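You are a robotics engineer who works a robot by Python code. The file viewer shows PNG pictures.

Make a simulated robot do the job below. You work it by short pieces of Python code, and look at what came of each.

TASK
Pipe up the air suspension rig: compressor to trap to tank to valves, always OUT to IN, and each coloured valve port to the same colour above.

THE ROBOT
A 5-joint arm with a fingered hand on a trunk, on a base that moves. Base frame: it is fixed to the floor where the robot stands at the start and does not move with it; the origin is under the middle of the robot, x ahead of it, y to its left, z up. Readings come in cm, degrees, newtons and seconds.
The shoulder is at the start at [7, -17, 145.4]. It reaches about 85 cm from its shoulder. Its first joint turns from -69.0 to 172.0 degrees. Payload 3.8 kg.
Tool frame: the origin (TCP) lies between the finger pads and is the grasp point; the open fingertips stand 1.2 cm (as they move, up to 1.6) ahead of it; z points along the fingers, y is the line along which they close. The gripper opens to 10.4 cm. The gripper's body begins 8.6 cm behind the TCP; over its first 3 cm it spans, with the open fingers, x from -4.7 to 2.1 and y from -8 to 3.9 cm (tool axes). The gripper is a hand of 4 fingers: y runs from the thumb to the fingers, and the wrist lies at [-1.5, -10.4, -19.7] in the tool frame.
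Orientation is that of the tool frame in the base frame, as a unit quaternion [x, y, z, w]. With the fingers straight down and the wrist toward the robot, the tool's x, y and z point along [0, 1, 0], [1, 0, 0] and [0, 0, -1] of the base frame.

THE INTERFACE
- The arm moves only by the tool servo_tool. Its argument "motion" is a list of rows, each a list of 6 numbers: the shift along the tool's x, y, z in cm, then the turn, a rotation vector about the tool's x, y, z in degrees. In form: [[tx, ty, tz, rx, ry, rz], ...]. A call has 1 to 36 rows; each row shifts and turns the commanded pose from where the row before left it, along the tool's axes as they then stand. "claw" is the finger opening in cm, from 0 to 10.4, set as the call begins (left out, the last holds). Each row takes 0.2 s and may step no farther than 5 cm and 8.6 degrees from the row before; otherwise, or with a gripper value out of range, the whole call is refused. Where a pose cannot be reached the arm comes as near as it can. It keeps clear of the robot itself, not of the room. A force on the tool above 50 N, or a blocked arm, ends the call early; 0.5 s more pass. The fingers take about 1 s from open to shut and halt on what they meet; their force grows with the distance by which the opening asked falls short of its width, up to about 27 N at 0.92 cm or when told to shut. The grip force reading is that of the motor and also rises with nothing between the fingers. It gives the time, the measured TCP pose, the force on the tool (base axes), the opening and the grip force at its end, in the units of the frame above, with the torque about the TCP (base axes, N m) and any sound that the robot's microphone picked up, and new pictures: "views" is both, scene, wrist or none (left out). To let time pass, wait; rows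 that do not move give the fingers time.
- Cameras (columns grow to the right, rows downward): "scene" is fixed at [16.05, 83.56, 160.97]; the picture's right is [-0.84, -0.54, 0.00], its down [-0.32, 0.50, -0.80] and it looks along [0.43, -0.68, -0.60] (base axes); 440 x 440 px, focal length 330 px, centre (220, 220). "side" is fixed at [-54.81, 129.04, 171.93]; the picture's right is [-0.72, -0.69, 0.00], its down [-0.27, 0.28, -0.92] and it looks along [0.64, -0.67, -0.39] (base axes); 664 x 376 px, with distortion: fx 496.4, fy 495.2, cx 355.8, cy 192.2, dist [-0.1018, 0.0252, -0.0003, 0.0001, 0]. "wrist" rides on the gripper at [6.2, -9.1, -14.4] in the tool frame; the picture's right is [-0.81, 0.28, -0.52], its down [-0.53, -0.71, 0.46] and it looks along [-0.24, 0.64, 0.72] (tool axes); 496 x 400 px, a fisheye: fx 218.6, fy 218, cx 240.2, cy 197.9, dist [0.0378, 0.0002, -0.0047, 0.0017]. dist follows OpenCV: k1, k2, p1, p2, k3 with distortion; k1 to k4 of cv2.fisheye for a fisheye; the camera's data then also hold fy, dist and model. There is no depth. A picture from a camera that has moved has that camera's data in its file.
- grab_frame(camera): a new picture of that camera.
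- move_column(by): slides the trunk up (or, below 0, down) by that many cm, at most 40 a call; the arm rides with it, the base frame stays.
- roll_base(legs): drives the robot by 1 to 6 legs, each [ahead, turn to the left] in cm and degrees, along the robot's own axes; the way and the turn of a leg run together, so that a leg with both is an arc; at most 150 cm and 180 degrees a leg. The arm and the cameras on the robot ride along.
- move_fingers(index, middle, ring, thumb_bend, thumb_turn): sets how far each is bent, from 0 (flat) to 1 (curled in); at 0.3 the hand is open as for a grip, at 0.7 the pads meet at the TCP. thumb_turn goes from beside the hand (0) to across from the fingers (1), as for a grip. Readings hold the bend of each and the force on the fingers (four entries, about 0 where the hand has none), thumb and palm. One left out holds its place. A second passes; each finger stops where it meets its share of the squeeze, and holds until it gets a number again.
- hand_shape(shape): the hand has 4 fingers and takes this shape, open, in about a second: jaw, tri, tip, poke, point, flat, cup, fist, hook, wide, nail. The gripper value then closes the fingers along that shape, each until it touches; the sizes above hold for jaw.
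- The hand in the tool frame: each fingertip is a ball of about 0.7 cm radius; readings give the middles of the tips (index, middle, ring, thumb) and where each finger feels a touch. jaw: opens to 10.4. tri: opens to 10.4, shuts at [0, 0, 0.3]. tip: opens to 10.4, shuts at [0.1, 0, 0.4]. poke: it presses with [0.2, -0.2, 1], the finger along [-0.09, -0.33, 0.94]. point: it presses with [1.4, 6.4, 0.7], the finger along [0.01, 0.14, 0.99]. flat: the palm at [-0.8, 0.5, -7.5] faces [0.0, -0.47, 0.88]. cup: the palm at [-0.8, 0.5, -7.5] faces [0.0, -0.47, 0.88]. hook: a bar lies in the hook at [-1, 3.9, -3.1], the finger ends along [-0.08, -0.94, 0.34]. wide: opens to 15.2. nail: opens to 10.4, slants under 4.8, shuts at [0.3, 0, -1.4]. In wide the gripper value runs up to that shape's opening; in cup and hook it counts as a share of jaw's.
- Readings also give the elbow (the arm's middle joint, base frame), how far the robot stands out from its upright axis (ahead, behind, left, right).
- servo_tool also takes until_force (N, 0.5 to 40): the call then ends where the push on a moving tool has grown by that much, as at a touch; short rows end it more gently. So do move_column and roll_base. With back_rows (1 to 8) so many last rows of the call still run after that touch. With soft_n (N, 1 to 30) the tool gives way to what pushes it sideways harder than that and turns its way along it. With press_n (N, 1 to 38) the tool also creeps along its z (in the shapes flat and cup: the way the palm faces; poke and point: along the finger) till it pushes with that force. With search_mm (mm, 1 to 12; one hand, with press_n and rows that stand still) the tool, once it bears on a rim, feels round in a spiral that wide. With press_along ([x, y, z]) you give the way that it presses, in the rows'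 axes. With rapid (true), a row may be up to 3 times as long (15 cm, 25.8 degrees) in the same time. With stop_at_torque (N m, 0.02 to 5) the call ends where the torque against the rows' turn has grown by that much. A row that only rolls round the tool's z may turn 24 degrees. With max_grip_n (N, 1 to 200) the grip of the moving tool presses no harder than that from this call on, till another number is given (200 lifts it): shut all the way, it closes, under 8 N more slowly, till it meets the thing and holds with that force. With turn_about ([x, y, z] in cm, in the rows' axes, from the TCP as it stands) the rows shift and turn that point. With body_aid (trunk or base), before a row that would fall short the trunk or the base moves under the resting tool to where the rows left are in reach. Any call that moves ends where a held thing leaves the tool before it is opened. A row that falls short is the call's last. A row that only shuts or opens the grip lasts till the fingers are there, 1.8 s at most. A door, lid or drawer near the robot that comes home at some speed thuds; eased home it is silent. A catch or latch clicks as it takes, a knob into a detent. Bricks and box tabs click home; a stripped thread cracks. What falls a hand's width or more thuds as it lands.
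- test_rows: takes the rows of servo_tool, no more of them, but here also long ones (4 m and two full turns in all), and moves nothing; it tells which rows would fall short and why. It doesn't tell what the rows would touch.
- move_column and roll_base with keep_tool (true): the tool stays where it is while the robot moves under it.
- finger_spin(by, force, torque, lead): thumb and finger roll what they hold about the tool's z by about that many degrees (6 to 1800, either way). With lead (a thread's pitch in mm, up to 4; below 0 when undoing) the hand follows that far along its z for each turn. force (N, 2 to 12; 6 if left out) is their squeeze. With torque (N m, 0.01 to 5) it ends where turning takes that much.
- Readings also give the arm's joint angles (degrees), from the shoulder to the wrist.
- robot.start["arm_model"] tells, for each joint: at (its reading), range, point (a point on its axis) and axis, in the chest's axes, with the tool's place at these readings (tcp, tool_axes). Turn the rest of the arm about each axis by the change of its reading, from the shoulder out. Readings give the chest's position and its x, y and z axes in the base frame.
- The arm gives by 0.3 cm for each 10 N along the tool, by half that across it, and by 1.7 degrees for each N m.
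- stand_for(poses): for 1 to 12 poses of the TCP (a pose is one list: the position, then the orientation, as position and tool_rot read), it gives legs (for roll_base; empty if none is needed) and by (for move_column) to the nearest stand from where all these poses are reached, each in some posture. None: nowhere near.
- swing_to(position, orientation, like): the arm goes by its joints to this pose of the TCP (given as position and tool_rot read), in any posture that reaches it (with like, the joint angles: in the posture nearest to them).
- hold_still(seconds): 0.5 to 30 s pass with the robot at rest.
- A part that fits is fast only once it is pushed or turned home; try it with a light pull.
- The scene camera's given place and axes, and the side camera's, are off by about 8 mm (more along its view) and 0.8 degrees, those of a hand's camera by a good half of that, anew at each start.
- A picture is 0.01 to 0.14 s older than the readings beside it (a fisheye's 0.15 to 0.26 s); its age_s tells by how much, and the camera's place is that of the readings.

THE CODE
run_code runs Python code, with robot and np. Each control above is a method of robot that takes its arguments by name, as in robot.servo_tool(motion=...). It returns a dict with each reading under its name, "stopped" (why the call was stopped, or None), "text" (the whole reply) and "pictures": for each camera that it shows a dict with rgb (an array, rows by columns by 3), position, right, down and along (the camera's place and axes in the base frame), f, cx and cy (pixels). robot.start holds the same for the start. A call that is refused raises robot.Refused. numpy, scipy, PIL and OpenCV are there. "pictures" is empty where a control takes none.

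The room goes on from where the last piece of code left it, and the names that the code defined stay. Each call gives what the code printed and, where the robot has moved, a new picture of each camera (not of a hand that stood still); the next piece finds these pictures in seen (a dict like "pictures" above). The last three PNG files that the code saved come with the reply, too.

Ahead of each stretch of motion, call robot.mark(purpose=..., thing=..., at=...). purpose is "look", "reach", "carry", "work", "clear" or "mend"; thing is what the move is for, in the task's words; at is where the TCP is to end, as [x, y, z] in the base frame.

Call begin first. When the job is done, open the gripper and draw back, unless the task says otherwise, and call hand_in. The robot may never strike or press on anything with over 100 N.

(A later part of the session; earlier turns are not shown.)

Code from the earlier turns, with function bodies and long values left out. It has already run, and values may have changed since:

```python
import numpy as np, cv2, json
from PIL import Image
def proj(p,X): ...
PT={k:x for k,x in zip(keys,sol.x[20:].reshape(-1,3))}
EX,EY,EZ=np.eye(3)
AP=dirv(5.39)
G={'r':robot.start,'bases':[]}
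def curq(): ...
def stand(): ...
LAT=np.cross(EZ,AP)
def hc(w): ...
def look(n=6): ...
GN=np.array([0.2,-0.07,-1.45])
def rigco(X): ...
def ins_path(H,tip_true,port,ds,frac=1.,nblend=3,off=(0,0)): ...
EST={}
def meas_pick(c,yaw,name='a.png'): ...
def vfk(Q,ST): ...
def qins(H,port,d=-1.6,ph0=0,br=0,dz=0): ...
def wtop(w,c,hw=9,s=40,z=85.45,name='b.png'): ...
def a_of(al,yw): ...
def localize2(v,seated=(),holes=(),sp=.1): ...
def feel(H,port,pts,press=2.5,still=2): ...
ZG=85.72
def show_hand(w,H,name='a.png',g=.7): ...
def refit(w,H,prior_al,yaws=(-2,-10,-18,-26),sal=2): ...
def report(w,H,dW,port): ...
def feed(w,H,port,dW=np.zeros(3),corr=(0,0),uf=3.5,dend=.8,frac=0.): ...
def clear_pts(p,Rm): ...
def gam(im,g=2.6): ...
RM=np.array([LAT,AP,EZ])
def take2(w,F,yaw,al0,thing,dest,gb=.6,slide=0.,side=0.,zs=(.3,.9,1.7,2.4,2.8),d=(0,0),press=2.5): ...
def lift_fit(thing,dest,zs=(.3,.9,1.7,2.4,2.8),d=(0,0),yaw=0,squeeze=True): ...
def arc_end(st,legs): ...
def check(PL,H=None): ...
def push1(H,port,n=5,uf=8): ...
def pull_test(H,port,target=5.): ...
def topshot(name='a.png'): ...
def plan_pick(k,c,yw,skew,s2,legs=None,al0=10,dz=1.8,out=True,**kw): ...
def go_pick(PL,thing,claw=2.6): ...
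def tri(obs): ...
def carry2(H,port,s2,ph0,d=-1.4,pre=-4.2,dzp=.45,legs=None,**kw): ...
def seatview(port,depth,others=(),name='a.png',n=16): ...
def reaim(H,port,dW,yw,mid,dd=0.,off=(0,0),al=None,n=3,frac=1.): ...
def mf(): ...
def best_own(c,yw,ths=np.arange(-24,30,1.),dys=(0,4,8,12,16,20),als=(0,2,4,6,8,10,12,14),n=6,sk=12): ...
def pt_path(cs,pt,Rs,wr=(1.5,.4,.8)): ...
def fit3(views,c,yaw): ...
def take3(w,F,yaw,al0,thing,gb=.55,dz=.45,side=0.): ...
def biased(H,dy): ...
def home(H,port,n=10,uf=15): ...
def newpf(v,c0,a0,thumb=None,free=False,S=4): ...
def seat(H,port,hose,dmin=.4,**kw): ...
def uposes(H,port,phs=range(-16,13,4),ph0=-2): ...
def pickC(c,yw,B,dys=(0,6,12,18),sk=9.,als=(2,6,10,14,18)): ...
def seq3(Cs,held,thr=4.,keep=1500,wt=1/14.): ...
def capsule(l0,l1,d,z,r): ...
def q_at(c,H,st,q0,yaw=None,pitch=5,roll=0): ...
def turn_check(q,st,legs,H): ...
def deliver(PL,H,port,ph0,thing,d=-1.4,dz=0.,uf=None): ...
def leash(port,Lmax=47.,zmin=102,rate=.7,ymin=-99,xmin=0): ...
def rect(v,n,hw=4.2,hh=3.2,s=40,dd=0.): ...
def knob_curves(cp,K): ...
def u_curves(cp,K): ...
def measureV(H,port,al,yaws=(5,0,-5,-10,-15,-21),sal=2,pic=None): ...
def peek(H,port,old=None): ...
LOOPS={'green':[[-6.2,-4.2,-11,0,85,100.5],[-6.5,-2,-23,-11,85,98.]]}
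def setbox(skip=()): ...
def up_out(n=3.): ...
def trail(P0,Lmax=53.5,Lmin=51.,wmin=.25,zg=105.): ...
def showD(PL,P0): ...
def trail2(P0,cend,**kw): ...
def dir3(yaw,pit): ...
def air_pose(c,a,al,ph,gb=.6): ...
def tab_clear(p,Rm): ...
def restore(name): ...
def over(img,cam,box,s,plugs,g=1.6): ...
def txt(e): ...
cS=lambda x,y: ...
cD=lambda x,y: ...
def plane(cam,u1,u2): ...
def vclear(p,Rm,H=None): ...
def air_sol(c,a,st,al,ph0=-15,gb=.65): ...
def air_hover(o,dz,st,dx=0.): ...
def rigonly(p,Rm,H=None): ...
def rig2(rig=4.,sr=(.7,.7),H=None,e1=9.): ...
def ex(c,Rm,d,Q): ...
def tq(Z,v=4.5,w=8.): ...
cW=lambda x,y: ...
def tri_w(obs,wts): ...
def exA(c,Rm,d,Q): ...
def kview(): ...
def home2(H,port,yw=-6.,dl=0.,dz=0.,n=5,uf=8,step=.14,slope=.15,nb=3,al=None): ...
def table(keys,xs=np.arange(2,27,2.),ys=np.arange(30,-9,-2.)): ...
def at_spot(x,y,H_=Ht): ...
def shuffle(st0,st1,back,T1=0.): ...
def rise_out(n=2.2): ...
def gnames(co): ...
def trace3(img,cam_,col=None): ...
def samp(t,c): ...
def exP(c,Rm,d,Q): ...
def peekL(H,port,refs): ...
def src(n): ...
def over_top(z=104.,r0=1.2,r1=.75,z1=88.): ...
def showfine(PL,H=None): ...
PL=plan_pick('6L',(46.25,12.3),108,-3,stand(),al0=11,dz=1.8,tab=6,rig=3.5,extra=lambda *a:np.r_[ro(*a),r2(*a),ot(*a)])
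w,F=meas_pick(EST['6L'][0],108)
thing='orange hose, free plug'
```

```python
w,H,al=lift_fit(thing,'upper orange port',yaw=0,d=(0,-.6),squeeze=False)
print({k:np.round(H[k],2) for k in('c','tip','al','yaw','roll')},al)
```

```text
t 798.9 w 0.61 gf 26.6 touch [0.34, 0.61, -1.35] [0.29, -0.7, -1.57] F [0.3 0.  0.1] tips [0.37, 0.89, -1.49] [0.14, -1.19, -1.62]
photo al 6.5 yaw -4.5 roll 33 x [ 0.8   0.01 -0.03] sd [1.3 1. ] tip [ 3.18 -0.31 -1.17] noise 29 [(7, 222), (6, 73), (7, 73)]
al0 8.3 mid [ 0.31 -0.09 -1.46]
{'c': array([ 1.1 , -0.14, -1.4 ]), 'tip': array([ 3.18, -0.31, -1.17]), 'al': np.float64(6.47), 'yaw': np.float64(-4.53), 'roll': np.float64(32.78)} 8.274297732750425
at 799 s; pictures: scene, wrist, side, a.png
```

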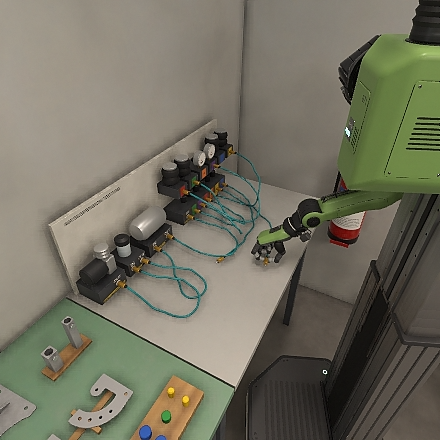

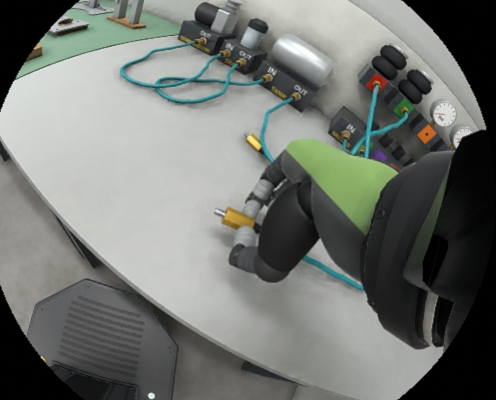

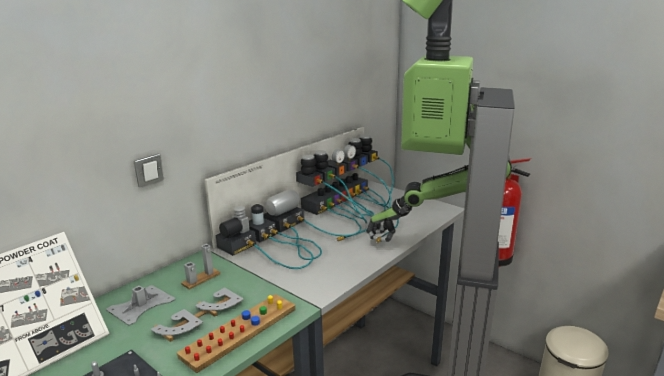

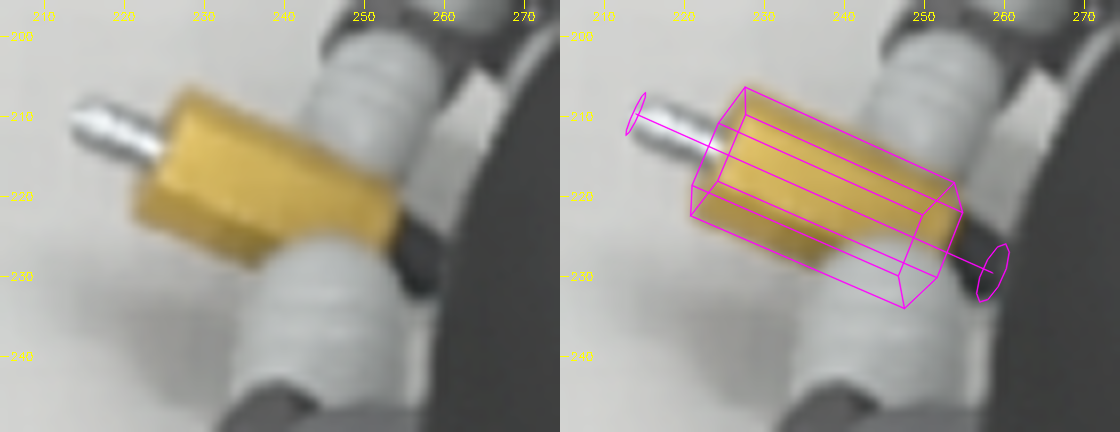

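```python
port='Uorange'; ph0=6; Hc_=biased(H,0)
setbox()
PL=carry2(Hc_,port,stand(),ph0,extra=leash('Vorange',zmin=104.5,rate=.95),tab=5,rig=3.)
showfine(PL,Hc_); showD(PL,PT['Vorange']); tq(PL['B'])
```

```text
roll 2.0
cost 1126 legs None qt None
[[ 47.2  11.1  89.9   6.    4.1 108.6   1.2 -40.3   7.8 115.8 -41.6  23.9]
 [ 49.2  12.2  93.2   4.8   7.3 103.9   0.5 -34.4   7.8 122.8 -61.8  27.6]
 [ 54.4  13.6  96.    4.8  10.1  96.4   0.3 -23.5   9.3 123.3 -76.7  34.7]
 [ 66.5  13.2  96.3   2.4  10.4  83.6  -0.6  -6.1  15.  108.1 -79.8  46.3]
 [ 76.4  -6.   96.9  -1.1  10.6  61.4 -20.1   4.5  33.7  85.2 -86.2  57. ]
 [ 77.2  -9.9 100.2   0.4  14.3  27.5 -12.5   7.5  37.3  83.8 -98.1  86.4]]
roll 3.0
roll 3.9
B fine: rig [-0.6  0.5  0.6  0.6  0.4 -0.3 -1.  -0.9 -0.9 -1.  -1.1 -1.1 -1.2 -1.2] tab [12.1 13.  13.4 13.8 14.3 14.4 14.5 14.6 14.5 14.4 14.3 14.2 14.2 14.1]
[[  46.5   10.6   88.5    8.8  -35.6    6.6    8.     2.7   30.1  -42.1    7.9  111.2  -30.8   22.7]
 [  46.9   10.9   89.2    9.   -35.2    6.3    8.     3.4   29.7  -41.2    7.8  113.5  -36.2   23.3]
 [  47.2   11.1   89.9    9.2  -34.9    6.     8.     4.1   29.3  -40.3    7.8  115.8  -41.6   23.9]
 [  47.6   11.4   90.7    9.4  -34.4    5.7    8.     4.9   28.8  -39.     7.7  117.8  -46.9   24.7]
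 [  48.    11.6   91.5    9.6  -34.     5.4    8.     5.7   28.4  -37.8    7.7  119.8  -52.1   25.5]
 [  48.6   11.9   92.4    9.9  -33.4    5.1    8.     6.5   27.8  -36.1    7.7  121.3  -56.9   26.5]
 [  49.2   12.2   93.2   10.1  -32.8    4.8    8.     7.3   27.3  -34.4    7.8  122.8  -61.8   27.6]
 [  50.2   12.5   94.    10.4  -31.8    4.4    8.     8.1   26.2  -32.1    8.   123.6  -66.    29.1]
 [  51.2   12.8   94.8   10.6  -30.8    4.4    8.     8.9   25.1  -29.8    8.2  124.4  -70.2   30.6]
 [  52.8   13.2   95.3   10.9  -29.1    4.5    8.     9.4   23.5  -26.7    8.8  123.8  -73.4   32.6]
 [  54.4   13.6   96.    11.1  -27.4    4.8    8.    10.1   21.9  -23.5    9.3  123.3  -76.7   34.7]
 [  57.    13.9   96.2   11.2  -24.9    4.8    8.    10.3   19.4  -19.4   10.3  120.9  -78.4   37.4]
 [  59.6   14.1   96.7   11.2  -22.3    4.8    8.    10.7   16.8  -15.3   11.3  118.4  -80.1   40.1]
 [  63.    13.8   96.3   10.5  -18.9    4.     8.    10.4   13.4  -10.7   13.2  113.3  -79.9   43.2]
 [  66.5   13.2   96.3    9.7  -15.4    2.4    8.    10.4    9.8   -6.1   15.   108.1  -79.8   46.3]
 [  69.8   10.6   95.1    6.8  -12.4   -0.7    7.     9.2    6.6   -2.2   18.1  101.   -78.9   48.6]
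 [  73.     7.6   94.5    3.5   -9.4   -0.6   10.     8.6    3.8    1.6   21.2   93.8  -78.1   50.9]
 [  74.8    0.9   95.1   -3.4   -8.2   -2.2   16.     9.2    2.6    3.    27.5   89.5  -82.1   54. ]
 [  76.4   -6.    96.9  -10.4   -7.3   -1.1   16.    10.6    1.8    4.5   33.7   85.2  -86.2   57. ]
 [  77.    -8.1   98.   -12.5   -6.9   -1.    16.    11.7    1.8    5.5   35.6   84.   -89.    62.9]
 [  77.5  -10.1   99.2  -14.5   -6.5    0.5    4.    13.     2.     6.6   37.5   82.7  -91.8   68.7]
 [  77.4  -10.    99.6  -14.4   -6.7    0.6    3.    13.6    2.9    7.    37.4   83.2  -95.    77.6]
 [  77.2   -9.9  100.2  -14.3   -6.8    0.4    2.    14.3    3.7    7.5   37.3   83.8  -98.1   86.4]
 [  77.    -9.   100.2  -13.4   -7.    -0.7    2.    14.5    3.8    7.6   36.2   84.8 -100.8   99.4]
 [  76.6   -8.2  100.4  -12.6   -7.2   -0.9    2.    14.6    4.     7.8   35.    85.9 -103.4  112.4]
 [  77.4   -8.2  100.2  -12.6   -6.4   -1.     2.    14.4    3.2    9.3   34.8   83.7 -102.3  111.7]
 [  78.2   -8.1  100.1  -12.6   -5.7   -1.1    2.    14.3    2.4   10.7   34.5   81.6 -101.3  111. ]
 [  78.8   -8.   100.   -12.6   -5.    -1.2    2.    14.2    1.8   12.    34.4   79.8 -100.4  110.4]
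 [  79.4   -8.    99.9  -12.6   -4.4   -1.2    2.    14.1    1.2   13.3   34.2   78.   -99.6  109.8]]
B
[[ 46.5  10.6  88.5  44.8]
 [ 47.2  11.1  89.9  44.5]
 [ 48.   11.6  91.5  44.3]
 [ 49.2  12.2  93.2  43.8]
 [ 51.2  12.8  94.8  42.9]
 [ 54.4  13.6  96.   41.1]
 [ 59.6  14.1  96.7  38.1]
 [ 66.5  13.2  96.3  33.2]
 [ 73.    7.6  94.5  24.8]
 [ 76.4  -6.   96.9  14.2]
 [ 77.5 -10.1  99.2  13.9]
 [ 77.2  -9.9 100.2  14.9]
 [ 76.6  -8.2 100.4  15.8]
 [ 78.2  -8.1 100.1  14.9]
 [ 79.4  -8.   99.9  14.3]]
23 every row is in reach
fingertips at the last pose, as now bent (base frame): [[79.7, -8.9, 99.8], [78.0, -8.0, 104.1], [76.2, -7.8, 104.7], [79.4, -6.8, 100.1]]
at 799 s; pictures: scene, wrist, side
```

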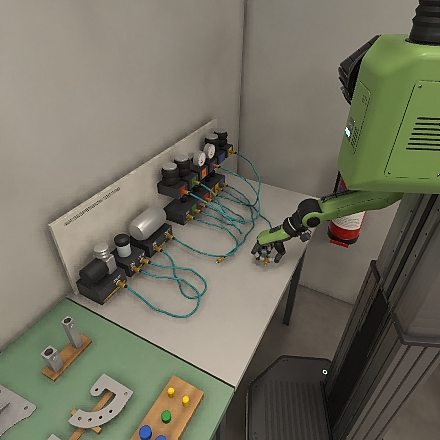

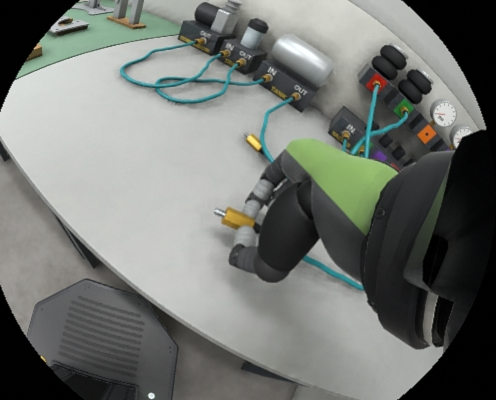

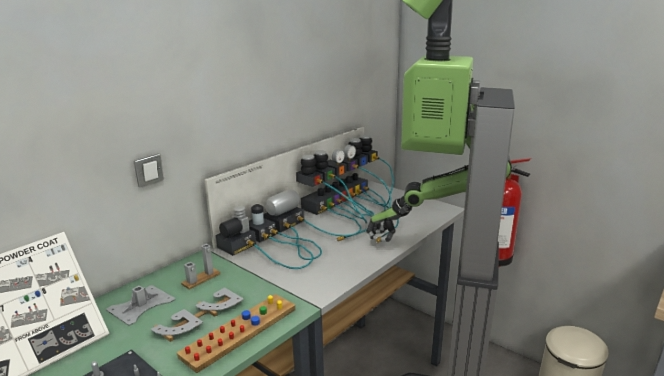

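```python
from scipy.interpolate import CubicSpline, PchipInterpolator
LOOPS['red']=[[-6.5,3,-10,0,97.5,100.6],[-10,1,-25,-10,85,99.0]]
setbox()
st=stand(); qpre=qins(Hc_,port,-4.2,ph0,dz=.45)(st)
vias=[((47.5,8,93),98),((51,1.5,99),72),((57,-5.5,103.3),42),((65,-8.8,103.8),18),((72,-8.7,101.8),7)]
def via_plan(vias,Hc_,qend,tail=None,n=16,pitch=3):
    st=stand(); Qs=[curq()]
    for i,(c_,y_) in enumerate(vias):
        u=(i+1)/(len(vias)+1); q0=(1-u)*curq()+u*qend
        Qs.append(q_at(np.array(c_,float),Hc_,st,(q0+Qs[-1])/2,yaw=y_,pitch=pitch))
    Qs.append(qend); Qs=np.array(Qs); p,Rm=vfk(Qs,st); c=p+Rm@GN
    s=np.r_[0,np.cumsum(np.linalg.norm(np.diff(c,axis=0),axis=1)+.1*np.abs(np.diff(Qs,axis=0)).max(1))]
    Z=CubicSpline(s,Qs,bc_type='natural')(np.linspace(0,s[-1],n))
    if tail is not None: Z=np.vstack([Z,tail])
    return dict(A=None,B=Z,legs=None,st0=st,st1=st,hi=st[3],colfirst=False)
def showH(PL,H):
    Z=PL['B']; p,Rm=vfk(Z,PL['st1']); cr,ct=vclear(p,Rm,H); c=p+Rm@GN; a_=Rm@H['a']; y_=Rm[:,:,1]
    print(np.round(np.c_[c,[rigco(x)[:2] for x in c],cr.min(1),cr.argmin(1),rigonly(p,Rm,H).min(1),ct.min(1),np.degrees(np.arctan2(a_[:,1],a_[:,0])),np.degrees(np.arcsin(a_[:,2])),np.degrees(np.arcsin(y_[:,2])),Z],1))
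np.set_printoptions(linewidth=200,suppress=True)
tail=[qins(Hc_,port,-4.2+2.8*u,ph0,dz=.45*(1-u)**1.5)(st) for u in(.55,1)]
PL=via_plan(vias,Hc_,qpre,tail); showH(PL,Hc_); tq(PL['B'])
```

```text
roll 2.0
roll 3.0
roll 3.9
[[  46.5   10.6   88.5    8.8  -35.6    6.6    8.    30.1    2.7  110.4    1.7    0.7  -42.1    7.9  111.2  -30.8   22.7]
 [  47.1    9.1   91.1    7.3  -35.1    5.5    8.    29.7    5.3  105.     3.2   -3.5  -43.3   12.2  118.2  -40.6   32.5]
 [  47.6    7.6   93.6    5.7  -34.7    5.     8.    28.9    7.7   98.7    3.9   -7.1  -44.2   17.1  124.1  -49.6   43. ]
 [  48.4    5.8   95.6    3.9  -34.1    3.6    4.    28.1    9.7   91.4    3.7   -9.8  -44.7   22.6  128.4  -57.4   54.7]
 [  49.5    3.9   97.2    1.8  -33.2    2.3    4.    27.3   11.3   83.1    2.9  -11.3  -44.9   28.4  131.5  -64.4   67.2]
 [  50.8    1.8   98.8   -0.3  -32.1    2.2    4.    26.5   12.9   74.     1.8  -11.5  -44.8   34.   133.7  -71.1   79.9]
 [  52.1   -0.3  100.3   -2.5  -31.     3.     4.    25.8   14.4   64.2    0.8  -10.3  -44.5   39.1  135.5  -77.9   92.5]
 [  53.7   -2.4  101.7   -4.8  -29.6    3.5    3.    25.2   15.8   54.3    0.2   -7.8  -43.5   43.1  136.4  -84.8  103.8]
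 [  55.7   -4.4  102.8   -7.   -27.8    3.6    0.    24.3   17.    44.7    0.4   -4.1  -41.    45.8  135.8  -91.5  112.7]
 [  58.4   -6.4  103.6   -9.2  -25.3    3.6    0.    22.5   17.9   35.7    1.2   -0.2  -36.1   46.6  132.9  -97.7  118.1]
 [  61.5   -7.9  104.   -11.   -22.3    3.9    2.    19.4   18.1   27.4    2.1    2.8  -29.3   45.7  127.8 -102.9  120.2]
 [  64.6   -8.7  103.9  -12.1  -19.2    3.6    2.    16.2   17.9   20.2    2.9    3.9  -21.7   43.7  121.2 -106.2  120.4]
 [  67.7   -8.9  103.2  -12.5  -16.2    3.     2.    13.    17.3   14.6    3.7    3.2  -14.4   41.4  113.8 -106.9  119.9]
 [  70.8   -8.8  102.2  -12.6  -13.1    2.1    2.     9.9   16.4   10.3    3.9    1.5   -7.3   39.1  105.4 -106.   118.6]
 [  73.8   -8.6  101.2  -12.7  -10.     1.5    2.     6.8   15.5    7.2    2.6   -0.1    0.1   36.9   96.  -104.6  116. ]
 [  76.6   -8.2  100.4  -12.6   -7.2    1.9    4.     4.    14.6    5.     0.    -2.     7.8   35.    85.9 -103.4  112.4]
 [  78.2   -8.1  100.1  -12.6   -5.7    1.5    4.     2.4   14.3    5.     0.    -3.    10.7   34.5   81.6 -101.3  111. ]
 [  79.4   -8.    99.9  -12.6   -4.4    1.2   18.     1.2   14.1    5.     0.    -3.9   13.3   34.2   78.   -99.6  109.8]]
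18 every row is in reach
fingertips at the last pose, as now bent (base frame): [[79.7, -8.9, 99.8], [78.0, -8.0, 104.2], [76.2, -7.9, 104.7], [79.4, -6.8, 100.2]]
at 799 s; pictures: scene, wrist, side
```

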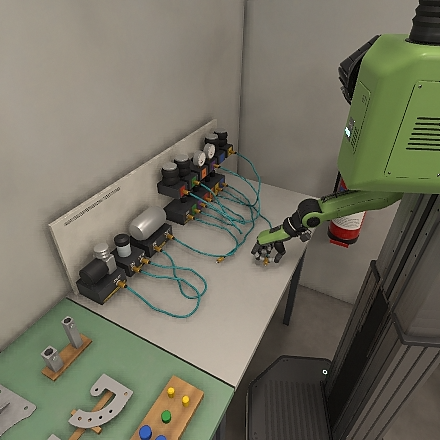

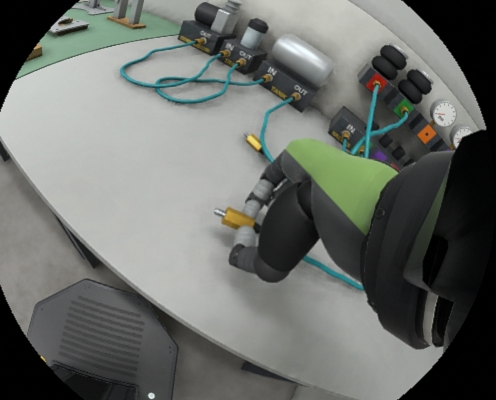

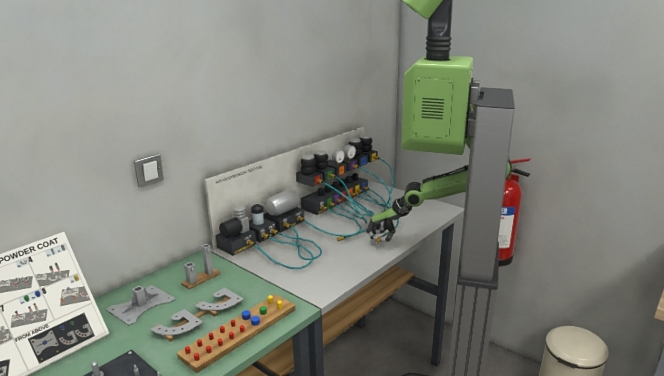

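```python
deliver(PL,Hc_,port,ph0,thing)
print(src('measureV')); print(src('localize2')); print(src('report'))
```

```text
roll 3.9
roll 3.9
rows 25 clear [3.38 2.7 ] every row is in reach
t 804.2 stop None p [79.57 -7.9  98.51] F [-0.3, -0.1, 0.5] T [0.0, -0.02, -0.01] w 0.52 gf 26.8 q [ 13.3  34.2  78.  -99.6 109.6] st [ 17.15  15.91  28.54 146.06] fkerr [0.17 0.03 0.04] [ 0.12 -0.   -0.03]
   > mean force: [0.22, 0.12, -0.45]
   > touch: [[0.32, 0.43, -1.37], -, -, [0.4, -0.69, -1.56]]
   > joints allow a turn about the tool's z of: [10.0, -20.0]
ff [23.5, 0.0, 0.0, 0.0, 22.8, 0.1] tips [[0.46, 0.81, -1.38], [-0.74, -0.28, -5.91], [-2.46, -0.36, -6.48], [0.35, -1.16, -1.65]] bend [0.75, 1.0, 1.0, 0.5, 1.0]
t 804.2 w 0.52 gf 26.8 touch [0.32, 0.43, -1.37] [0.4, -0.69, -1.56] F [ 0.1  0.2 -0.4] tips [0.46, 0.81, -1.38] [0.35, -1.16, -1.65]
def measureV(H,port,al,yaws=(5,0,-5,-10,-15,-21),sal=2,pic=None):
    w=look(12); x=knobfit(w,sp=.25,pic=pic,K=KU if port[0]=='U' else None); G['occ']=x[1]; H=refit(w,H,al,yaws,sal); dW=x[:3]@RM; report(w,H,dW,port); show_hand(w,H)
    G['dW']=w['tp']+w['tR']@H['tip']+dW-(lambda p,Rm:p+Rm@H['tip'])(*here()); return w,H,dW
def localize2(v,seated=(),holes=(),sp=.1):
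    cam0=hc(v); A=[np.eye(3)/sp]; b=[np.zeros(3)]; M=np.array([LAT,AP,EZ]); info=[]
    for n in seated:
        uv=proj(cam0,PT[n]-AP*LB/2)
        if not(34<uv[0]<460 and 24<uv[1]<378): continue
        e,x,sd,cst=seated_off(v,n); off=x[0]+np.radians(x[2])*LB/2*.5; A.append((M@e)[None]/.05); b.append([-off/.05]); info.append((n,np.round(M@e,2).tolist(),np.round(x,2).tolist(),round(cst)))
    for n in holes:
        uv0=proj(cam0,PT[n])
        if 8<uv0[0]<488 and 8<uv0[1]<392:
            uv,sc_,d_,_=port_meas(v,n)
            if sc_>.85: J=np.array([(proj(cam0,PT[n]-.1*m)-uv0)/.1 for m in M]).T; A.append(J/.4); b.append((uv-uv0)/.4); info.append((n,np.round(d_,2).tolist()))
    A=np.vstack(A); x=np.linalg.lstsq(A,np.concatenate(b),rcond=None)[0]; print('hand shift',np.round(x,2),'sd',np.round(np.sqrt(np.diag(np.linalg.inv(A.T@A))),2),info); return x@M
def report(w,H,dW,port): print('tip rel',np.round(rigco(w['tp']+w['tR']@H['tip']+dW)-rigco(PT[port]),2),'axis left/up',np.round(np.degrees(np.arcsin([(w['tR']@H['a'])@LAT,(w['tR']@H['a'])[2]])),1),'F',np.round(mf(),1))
at 804 s; pictures: scene, wrist, side
```

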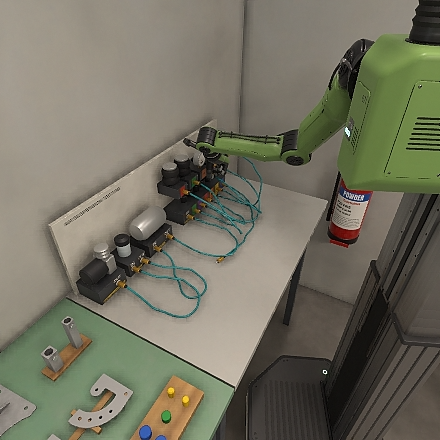

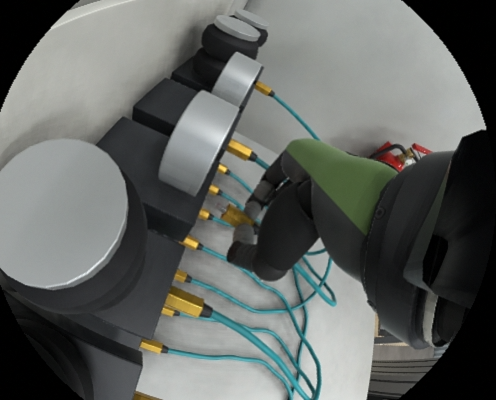

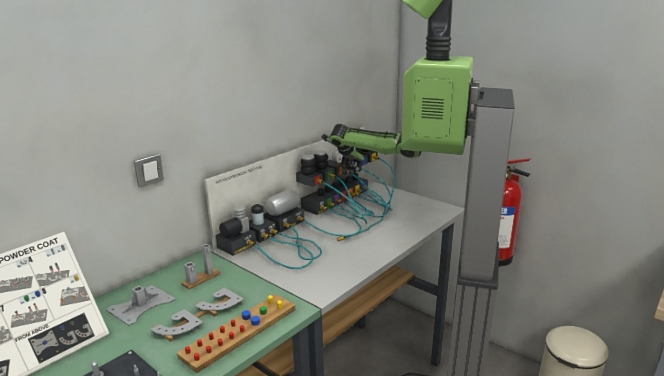

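```python
H0=H
w,H,dW=measureV(H,port,al,yaws=(8,3,-2,-7,-12),sal=1.5,pic='b.png')
d2=localize2(w,['Ugreen','Upurple','Uyellow','Vgreen','Vin'],sp=.3); report(w,H,d2,port)
print({k:np.round(H[k],2) for k in('c','tip','al','yaw','roll')})
```

```text
knob fit [ 0.09  0.11 -0.11] sd [0.06 0.02 0.09] rms 0.99 n 64
photo al 7.8 yaw 8.6 roll 48 x [ 0.82  0.03 -0.02] sd [1.2 2. ] tip [ 3.22  0.31 -1.09] noise 61 [(6, 321)]
tip rel [-0.49 -1.16 -0.16] axis left/up [-12.9  -2.3] F [ 0.1  0.2 -0.4]
hand shift [-0.02  0.   -0.06] sd [0.03 0.3  0.05] [('Ugreen', [1.0, 0.0, -0.09], [-0.05, 31.18, -2.98], 592), ('Upurple', [0.68, -0.0, -0.73], [-0.07, 31.47, -0.56], 14), ('Uyellow', [0.43, 0.0, -0.9], [-0.01, 23.73, -0.78], 8), ('Vgreen', [1.0, -0.0, -0.02], [0.21, 68.1, 0.67], 193), ('Vin', [0.99, -0.0, 0.14], [-0.05, 40.89, 0.53], 54)]
tip rel [-0.61 -1.27 -0.11] axis left/up [-12.9  -2.3] F [ 0.1  0.2 -0.4]
{'c': array([ 1.17, -0.  , -1.37]), 'tip': array([ 3.22,  0.31, -1.09]), 'al': np.float64(7.84), 'yaw': np.float64(8.62), 'roll': np.float64(48.4)}
at 804 s; pictures: b.png, a.png
```

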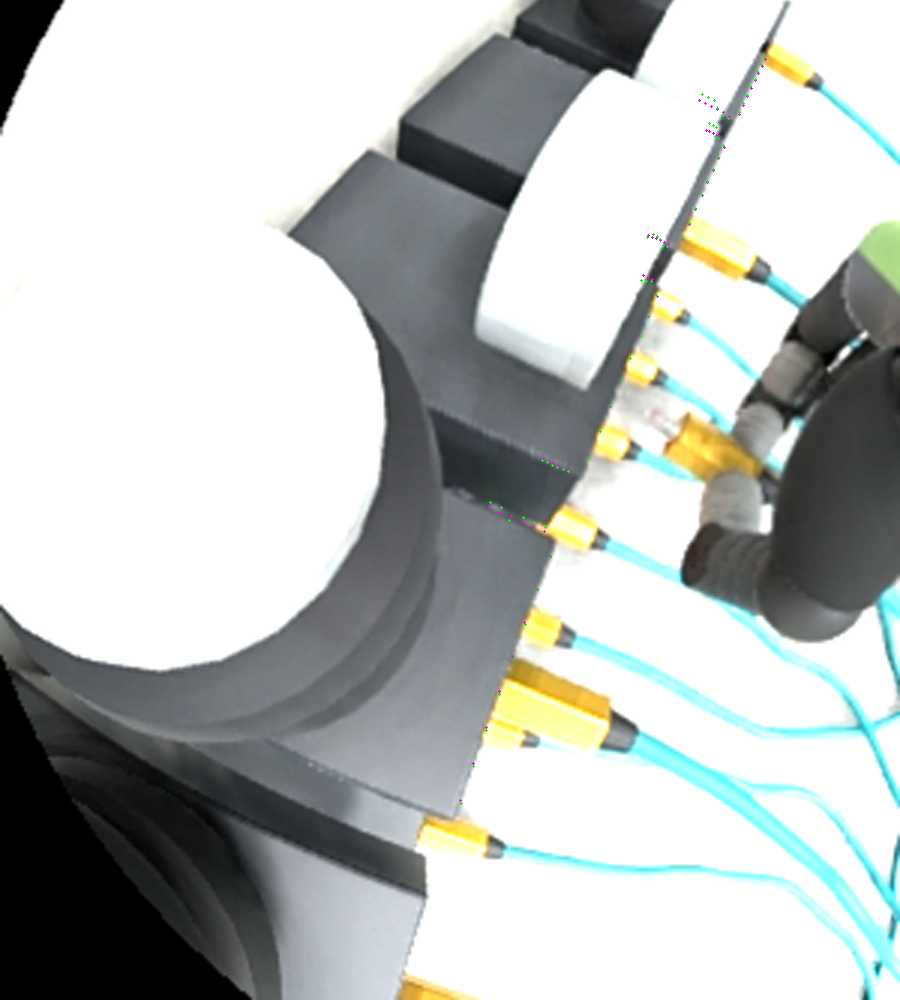

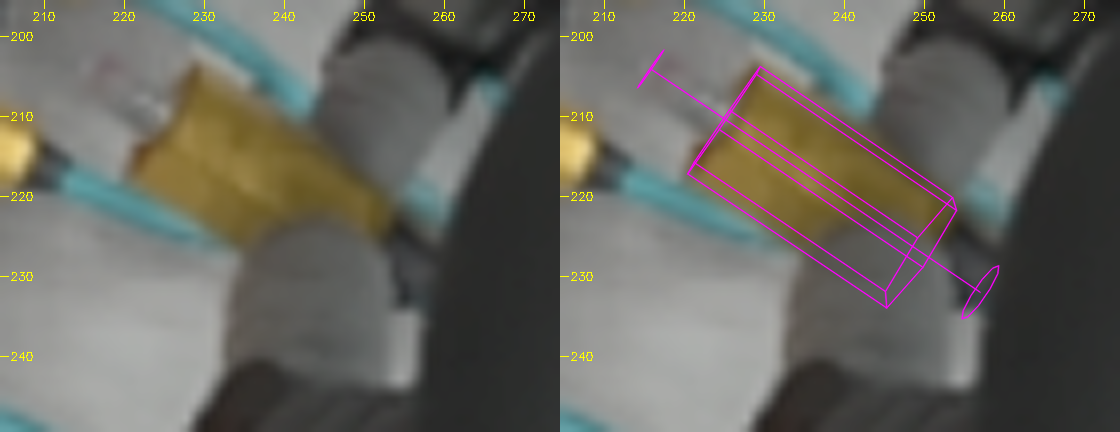

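```python
d3=localize2(w,['Upurple','Uyellow','Vin'],sp=.3)
dW=np.array([.07,.11,-.06])@RM; report(w,H,dW,port)
setbox(skip=list(LOOPS))
Ha=dict(H,a=a_of(H['al'],3.))
tt=w['tp']+w['tR']@H['tip']+dW
ps=ins_path(Ha,tt,port,[-.8,-.55,-.3,0,.5,1.1],frac=1.,off=(.07,.08),nblend=3)
for x in ps: print(clear_pts(*x))
```

```text
hand shift [ 0.06  0.   -0.01] sd [0.04 0.3  0.05] [('Upurple', [0.68, -0.0, -0.73], [-0.07, 31.47, -0.56], 14), ('Uyellow', [0.43, 0.0, -0.9], [-0.01, 23.73, -0.78], 8), ('Vin', [0.99, -0.0, 0.14], [-0.05, 40.89, 0.53], 54)]
tip rel [-0.51 -1.16 -0.11] axis left/up [-12.9  -2.3] F [ 0.1  0.2 -0.4]
rig 3.28 (pt 2) table 14.16 (pt 0)
rig 3.08 (pt 2) table 14.19 (pt 0)
rig 2.86 (pt 3) table 14.22 (pt 0)
rig 2.49 (pt 4) table 14.26 (pt 0)
rig 2.19 (pt 4) table 14.25 (pt 0)
rig 1.71 (pt 4) table 14.25 (pt 0)
rig 1.12 (pt 3) table 14.25 (pt 0)
at 804 s; pictures: none, as the robot has not moved
```

```python
feed(w,Ha,port,dW,uf=4,frac=1.,dend=.85,corr=(.07,.08))
```

```text
clear [ 1.4  14.16]
t 807.0 None | tip [ 0.04 -0.05 -0.01] F lat/in/up [-0.3 -3.1 -0.2] gf 27.2 w 0.51 [] [0.41, 0.51, -1.41] [0.45, -0.73, -1.63]
['a touch in row 9; it went on from row 12'] 11
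at 807 s; pictures: scene, wrist, side
```

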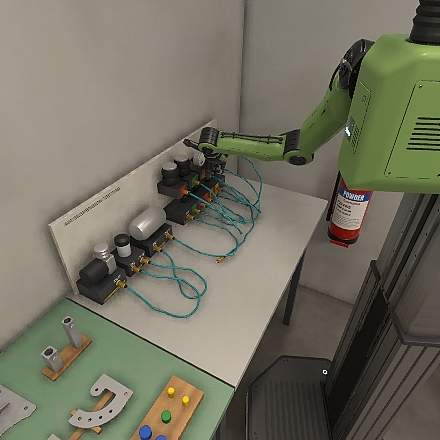

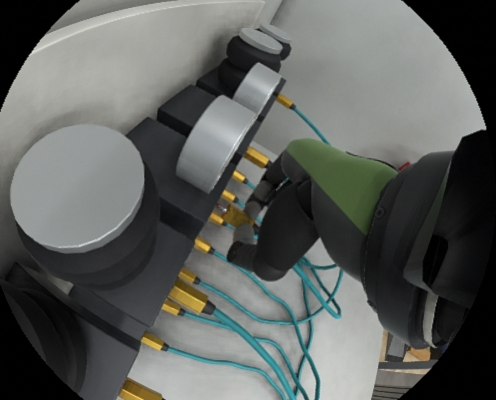

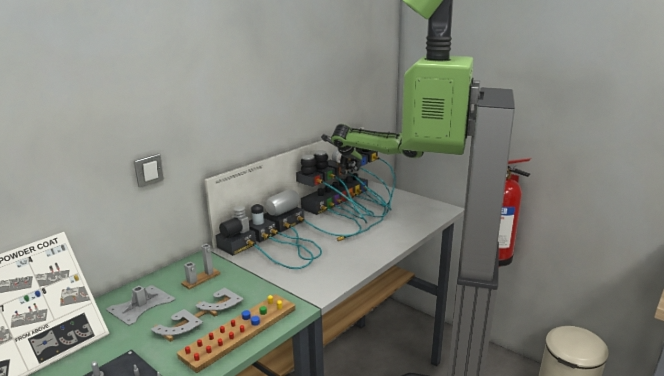

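```python
w=look(14); d=localize2(w,['Upurple','Uyellow','Vin','Vgreen','Ugreen'],sp=.25); G['occ']=.11
H2=refit(w,H,al,(14,9,4,-1),1.5); report(w,H2,d+.11*AP,port); show_hand(w,H2)
cam=hc(w); box=(195,185,265,245); s=14
a_=cv2.resize(gam(w['rgb'][box[1]:box[3],box[0]:box[2]],1.9),None,fx=s,fy=s,interpolation=cv2.INTER_CUBIC).astype(np.uint8)
dd=d+.11*AP
th=np.linspace(0,2*np.pi,24); ring=PT[port]-dd+.3*(np.outer(np.cos(th),LAT)+np.outer(np.sin(th),EZ))
uv=(proj(cam,ring)-box[:2]+.5)*s-.5; cv2.polylines(a_,[np.round(uv).astype(np.int32)],True,(0,255,0),1)
ax=np.array([PT[port]-dd,PT[port]-dd-3.3*AP]); uv=(proj(cam,ax)-box[:2]+.5)*s-.5; cv2.polylines(a_,[np.round(uv).astype(np.int32)],False,(0,255,0),1)
Image.fromarray(a_).save('b.png')
```

```text
hand shift [0.05 0.   0.04] sd [0.03 0.25 0.05] [('Upurple', [0.67, 0.0, -0.75], [-0.03, 31.46, -0.75], 9), ('Uyellow', [0.43, 0.0, -0.9], [0.03, 18.45, -0.56], 3), ('Vin', [0.99, 0.0, 0.12], [-0.1, 35.17, -0.23], 17), ('Vgreen', [1.0, 0.0, -0.05], [-0.04, 40.91, 0.85], 98), ('Ugreen', [0.99, -0.0, -0.13], [0.01, 35.7, -2.96], 596)]
photo al 8.0 yaw 8.3 roll 49 x [ 0.74  0.04 -0.03] sd [1.1 1.6] tip [ 3.16  0.3  -1.12] noise 43 [(8, 160)]
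tip rel [ 0.05 -0.08  0.16] axis left/up [-5.5 -0.6] F [-0.3 -3.1 -0.2]
at 807 s; pictures: a.png, b.png
```

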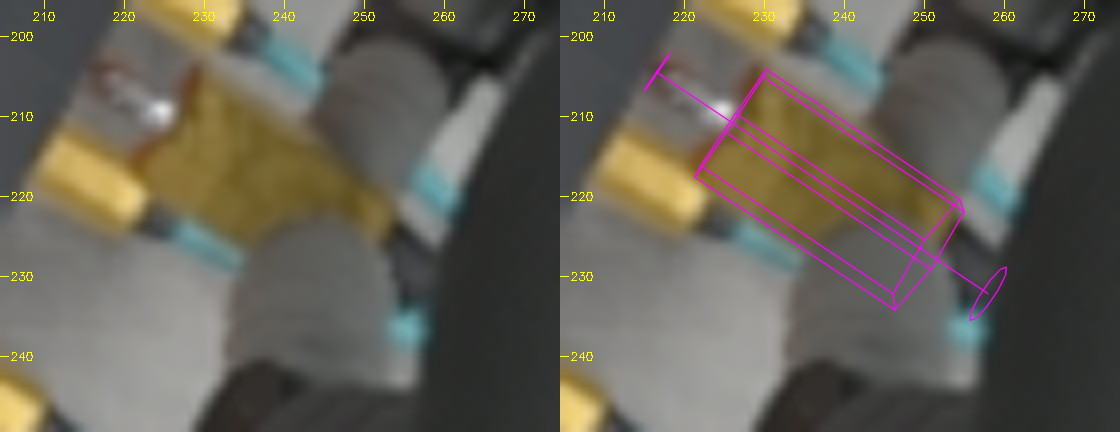

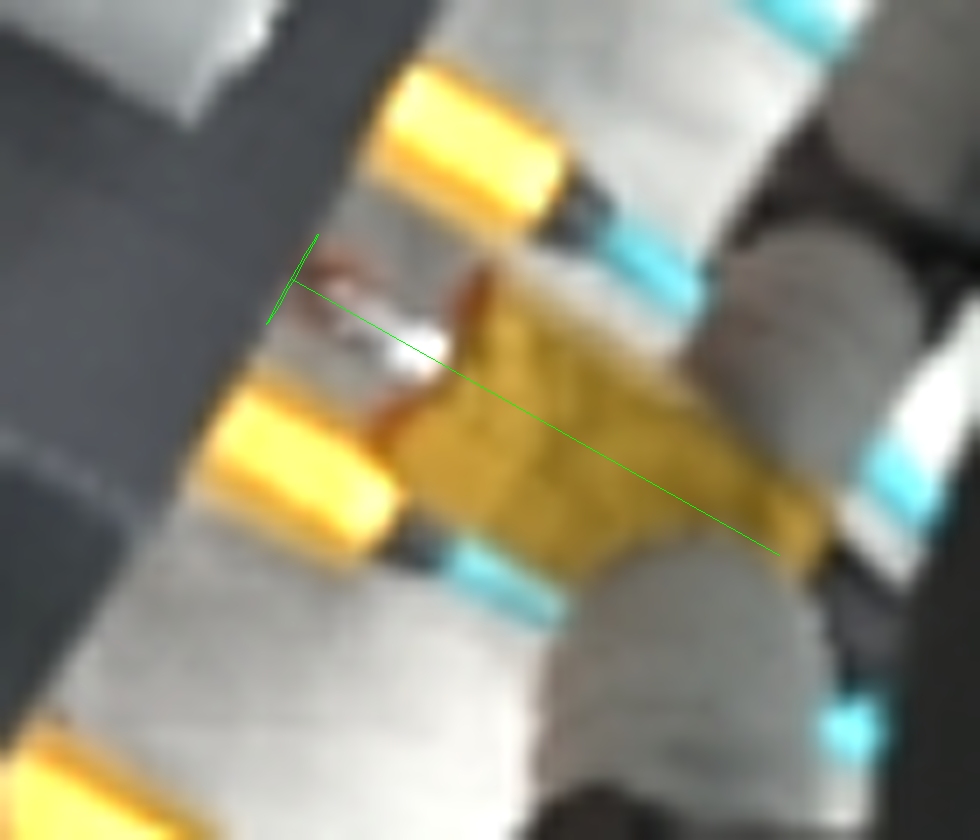

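```python
feel(H,port,[(.02,.06),(.04,.12),(.06,.18),(.08,.24)],press=2.8,still=2)
```

```text
t 808.4 None | tip [ 0.16 -0.01  0.37] F lat/in/up [-0.3 -3.  -0.4] gf 27.2 w 0.51 [] [0.38, 0.55, -1.46] [0.34, -0.72, -1.62]
[]
at 808 s; pictures: scene, wrist, side
```

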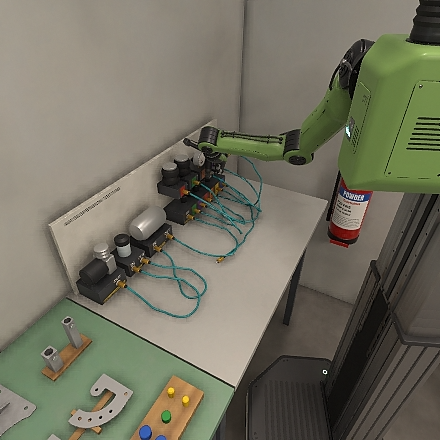

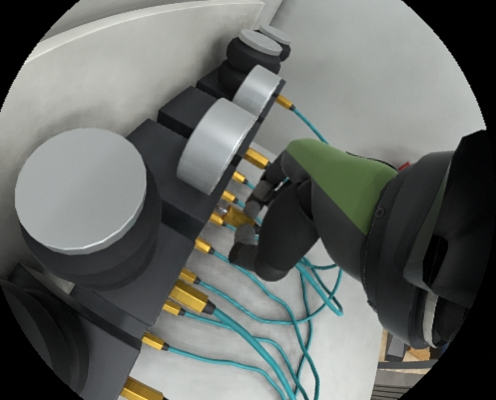

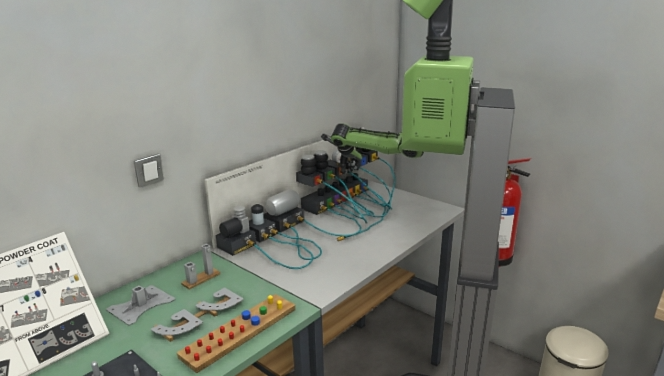

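```python
def closeup(port,refs,yaws=(14,9,4,-1),dd0=.11,name='b.png',box=(195,185,265,245)):
    w=look(14); d=localize2(w,refs,sp=.25); G['occ']=dd0
    H2=refit(w,H,al,yaws,1.5); dd=d+dd0*AP; report(w,H2,dd,port); show_hand(w,H2)
    cam=hc(w); s=14
    a_=cv2.resize(gam(w['rgb'][box[1]:box[3],box[0]:box[2]],1.9),None,fx=s,fy=s,interpolation=cv2.INTER_CUBIC).astype(np.uint8)
    th=np.linspace(0,2*np.pi,24); ring=PT[port]-dd+.3*(np.outer(np.cos(th),LAT)+np.outer(np.sin(th),EZ))
    uv=(proj(cam,ring)-box[:2]+.5)*s-.5; cv2.polylines(a_,[np.round(uv).astype(np.int32)],True,(0,255,0),1)
    ax=np.array([PT[port]-dd,PT[port]-dd-3.3*AP]); uv=(proj(cam,ax)-box[:2]+.5)*s-.5; cv2.polylines(a_,[np.round(uv).astype(np.int32)],False,(0,255,0),1)
    Image.fromarray(a_).save(name); v=cam['position']-(PT[port]-dd); print('view ray (lat,depth,z)',np.round(RM@v/np.linalg.norm(v),2)); return w,H2,dd
w,H2,dd=closeup(port,['Upurple','Uyellow','Vin','Vgreen'])
print(src('nudge')); print(src('tipnow')); print(src('state')); print(src('here'))
```

```text
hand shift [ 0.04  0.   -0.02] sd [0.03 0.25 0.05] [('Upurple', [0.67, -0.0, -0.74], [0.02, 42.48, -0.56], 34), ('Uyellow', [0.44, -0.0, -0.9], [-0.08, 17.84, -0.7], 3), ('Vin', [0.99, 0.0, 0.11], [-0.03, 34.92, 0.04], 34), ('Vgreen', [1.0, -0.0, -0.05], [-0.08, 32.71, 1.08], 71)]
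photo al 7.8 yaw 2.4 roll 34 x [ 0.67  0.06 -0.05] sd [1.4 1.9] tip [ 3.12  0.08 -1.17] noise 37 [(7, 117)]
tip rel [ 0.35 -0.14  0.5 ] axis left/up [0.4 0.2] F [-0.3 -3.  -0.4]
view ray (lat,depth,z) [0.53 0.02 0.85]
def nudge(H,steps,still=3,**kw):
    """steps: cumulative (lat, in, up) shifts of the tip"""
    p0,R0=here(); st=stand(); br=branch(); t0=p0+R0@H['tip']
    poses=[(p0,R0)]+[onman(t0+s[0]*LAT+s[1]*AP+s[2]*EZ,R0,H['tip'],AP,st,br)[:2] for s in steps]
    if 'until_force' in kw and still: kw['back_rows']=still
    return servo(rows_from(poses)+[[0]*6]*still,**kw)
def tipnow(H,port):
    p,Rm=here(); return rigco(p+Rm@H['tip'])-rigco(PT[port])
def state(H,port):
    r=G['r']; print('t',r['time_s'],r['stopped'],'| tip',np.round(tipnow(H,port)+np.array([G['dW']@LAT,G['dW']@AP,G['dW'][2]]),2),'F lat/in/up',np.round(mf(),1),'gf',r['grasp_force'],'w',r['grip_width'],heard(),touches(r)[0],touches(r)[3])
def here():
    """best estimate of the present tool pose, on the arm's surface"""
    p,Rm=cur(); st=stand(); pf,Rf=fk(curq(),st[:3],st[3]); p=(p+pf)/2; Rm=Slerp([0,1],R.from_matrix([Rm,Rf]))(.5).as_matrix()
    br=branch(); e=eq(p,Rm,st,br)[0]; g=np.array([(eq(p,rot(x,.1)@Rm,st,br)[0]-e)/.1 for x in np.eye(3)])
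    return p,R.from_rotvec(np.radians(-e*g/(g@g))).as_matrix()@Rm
at 808 s; pictures: a.png, b.png
```

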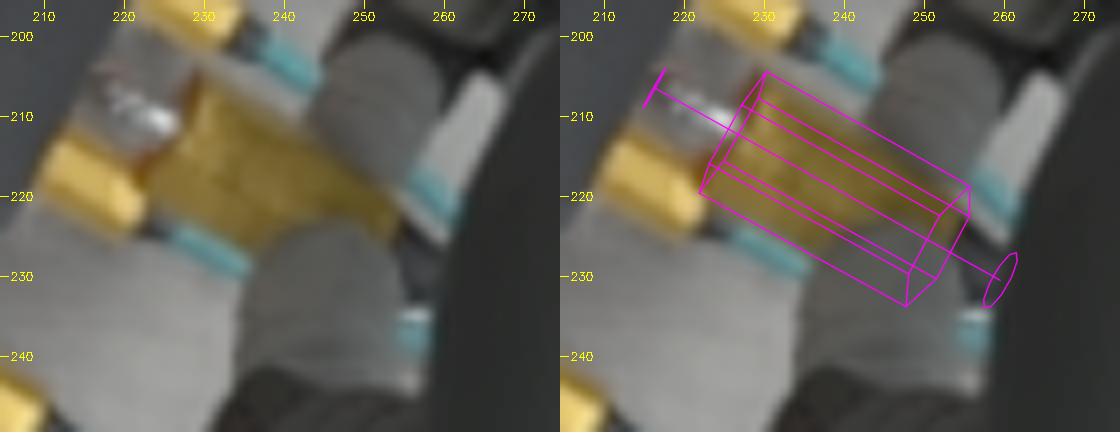

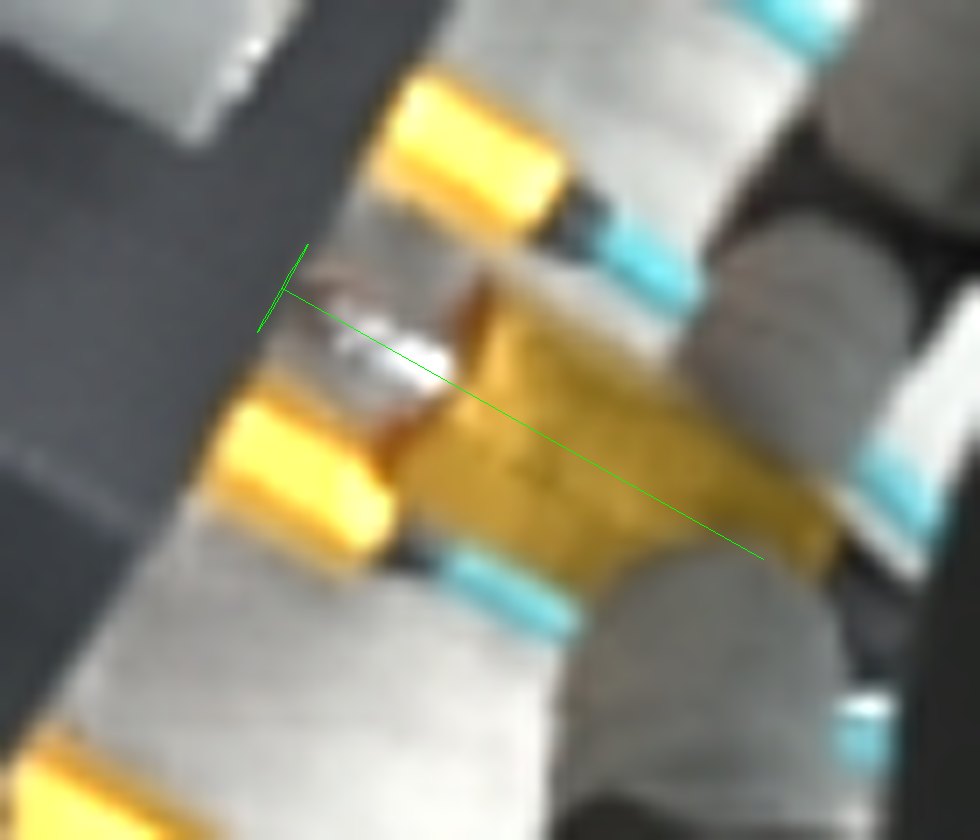

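```python
print(src('refit')); print(src('photo_fit'))
w=look(30)
for a0 in (4,8,12,16):
    H3=refit(w,H,a0,(12,8,4),10); report(w,H3,dd,port)
show_hand(w,H3)
```

```text
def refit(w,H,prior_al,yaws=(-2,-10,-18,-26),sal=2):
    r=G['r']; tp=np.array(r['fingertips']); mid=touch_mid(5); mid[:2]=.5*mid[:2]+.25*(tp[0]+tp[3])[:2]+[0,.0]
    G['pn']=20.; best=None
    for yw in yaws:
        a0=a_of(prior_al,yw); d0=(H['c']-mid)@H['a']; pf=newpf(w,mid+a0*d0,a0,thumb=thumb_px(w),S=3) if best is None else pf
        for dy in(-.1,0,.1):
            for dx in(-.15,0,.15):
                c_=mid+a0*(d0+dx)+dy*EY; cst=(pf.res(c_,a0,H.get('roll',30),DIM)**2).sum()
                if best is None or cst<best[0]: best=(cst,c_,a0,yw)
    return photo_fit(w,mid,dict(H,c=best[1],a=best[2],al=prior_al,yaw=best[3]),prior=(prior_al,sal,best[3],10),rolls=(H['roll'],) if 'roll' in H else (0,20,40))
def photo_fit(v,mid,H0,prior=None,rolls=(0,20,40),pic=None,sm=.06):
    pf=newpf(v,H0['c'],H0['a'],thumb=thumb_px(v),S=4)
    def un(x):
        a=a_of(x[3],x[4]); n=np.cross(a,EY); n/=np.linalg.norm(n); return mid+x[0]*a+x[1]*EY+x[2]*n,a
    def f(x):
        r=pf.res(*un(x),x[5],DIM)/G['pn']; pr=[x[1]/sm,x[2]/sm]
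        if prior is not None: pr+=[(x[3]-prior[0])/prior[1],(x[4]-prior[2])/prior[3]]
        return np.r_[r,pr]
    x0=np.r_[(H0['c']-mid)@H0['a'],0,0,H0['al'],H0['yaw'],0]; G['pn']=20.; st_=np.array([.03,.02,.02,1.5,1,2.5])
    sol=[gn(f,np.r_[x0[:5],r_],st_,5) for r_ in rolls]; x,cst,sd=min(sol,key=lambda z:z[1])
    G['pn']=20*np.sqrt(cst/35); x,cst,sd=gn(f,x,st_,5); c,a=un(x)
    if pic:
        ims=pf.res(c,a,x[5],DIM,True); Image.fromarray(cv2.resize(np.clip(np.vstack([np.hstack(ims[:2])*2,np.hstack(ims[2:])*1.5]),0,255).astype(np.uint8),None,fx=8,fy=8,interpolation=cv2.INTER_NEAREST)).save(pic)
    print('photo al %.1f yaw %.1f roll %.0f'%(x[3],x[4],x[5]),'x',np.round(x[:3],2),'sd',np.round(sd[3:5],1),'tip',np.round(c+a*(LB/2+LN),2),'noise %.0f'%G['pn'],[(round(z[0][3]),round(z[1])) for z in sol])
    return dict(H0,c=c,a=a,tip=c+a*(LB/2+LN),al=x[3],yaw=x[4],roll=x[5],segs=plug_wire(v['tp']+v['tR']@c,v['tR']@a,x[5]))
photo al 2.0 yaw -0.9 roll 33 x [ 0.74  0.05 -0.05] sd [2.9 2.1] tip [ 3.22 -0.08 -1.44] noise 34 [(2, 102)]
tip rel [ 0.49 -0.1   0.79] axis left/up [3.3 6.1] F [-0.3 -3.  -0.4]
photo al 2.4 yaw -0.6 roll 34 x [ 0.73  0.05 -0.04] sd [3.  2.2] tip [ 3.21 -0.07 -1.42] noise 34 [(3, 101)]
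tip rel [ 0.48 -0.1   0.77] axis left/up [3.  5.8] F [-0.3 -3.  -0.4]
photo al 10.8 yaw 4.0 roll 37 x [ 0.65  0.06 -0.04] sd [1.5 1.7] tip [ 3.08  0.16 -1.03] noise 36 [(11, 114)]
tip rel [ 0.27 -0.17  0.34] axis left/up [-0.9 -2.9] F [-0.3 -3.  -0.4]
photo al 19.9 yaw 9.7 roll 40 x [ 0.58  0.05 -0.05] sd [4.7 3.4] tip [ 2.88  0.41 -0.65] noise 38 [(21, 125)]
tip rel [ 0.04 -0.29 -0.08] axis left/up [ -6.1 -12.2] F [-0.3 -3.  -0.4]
at 808 s; pictures: a.png
```

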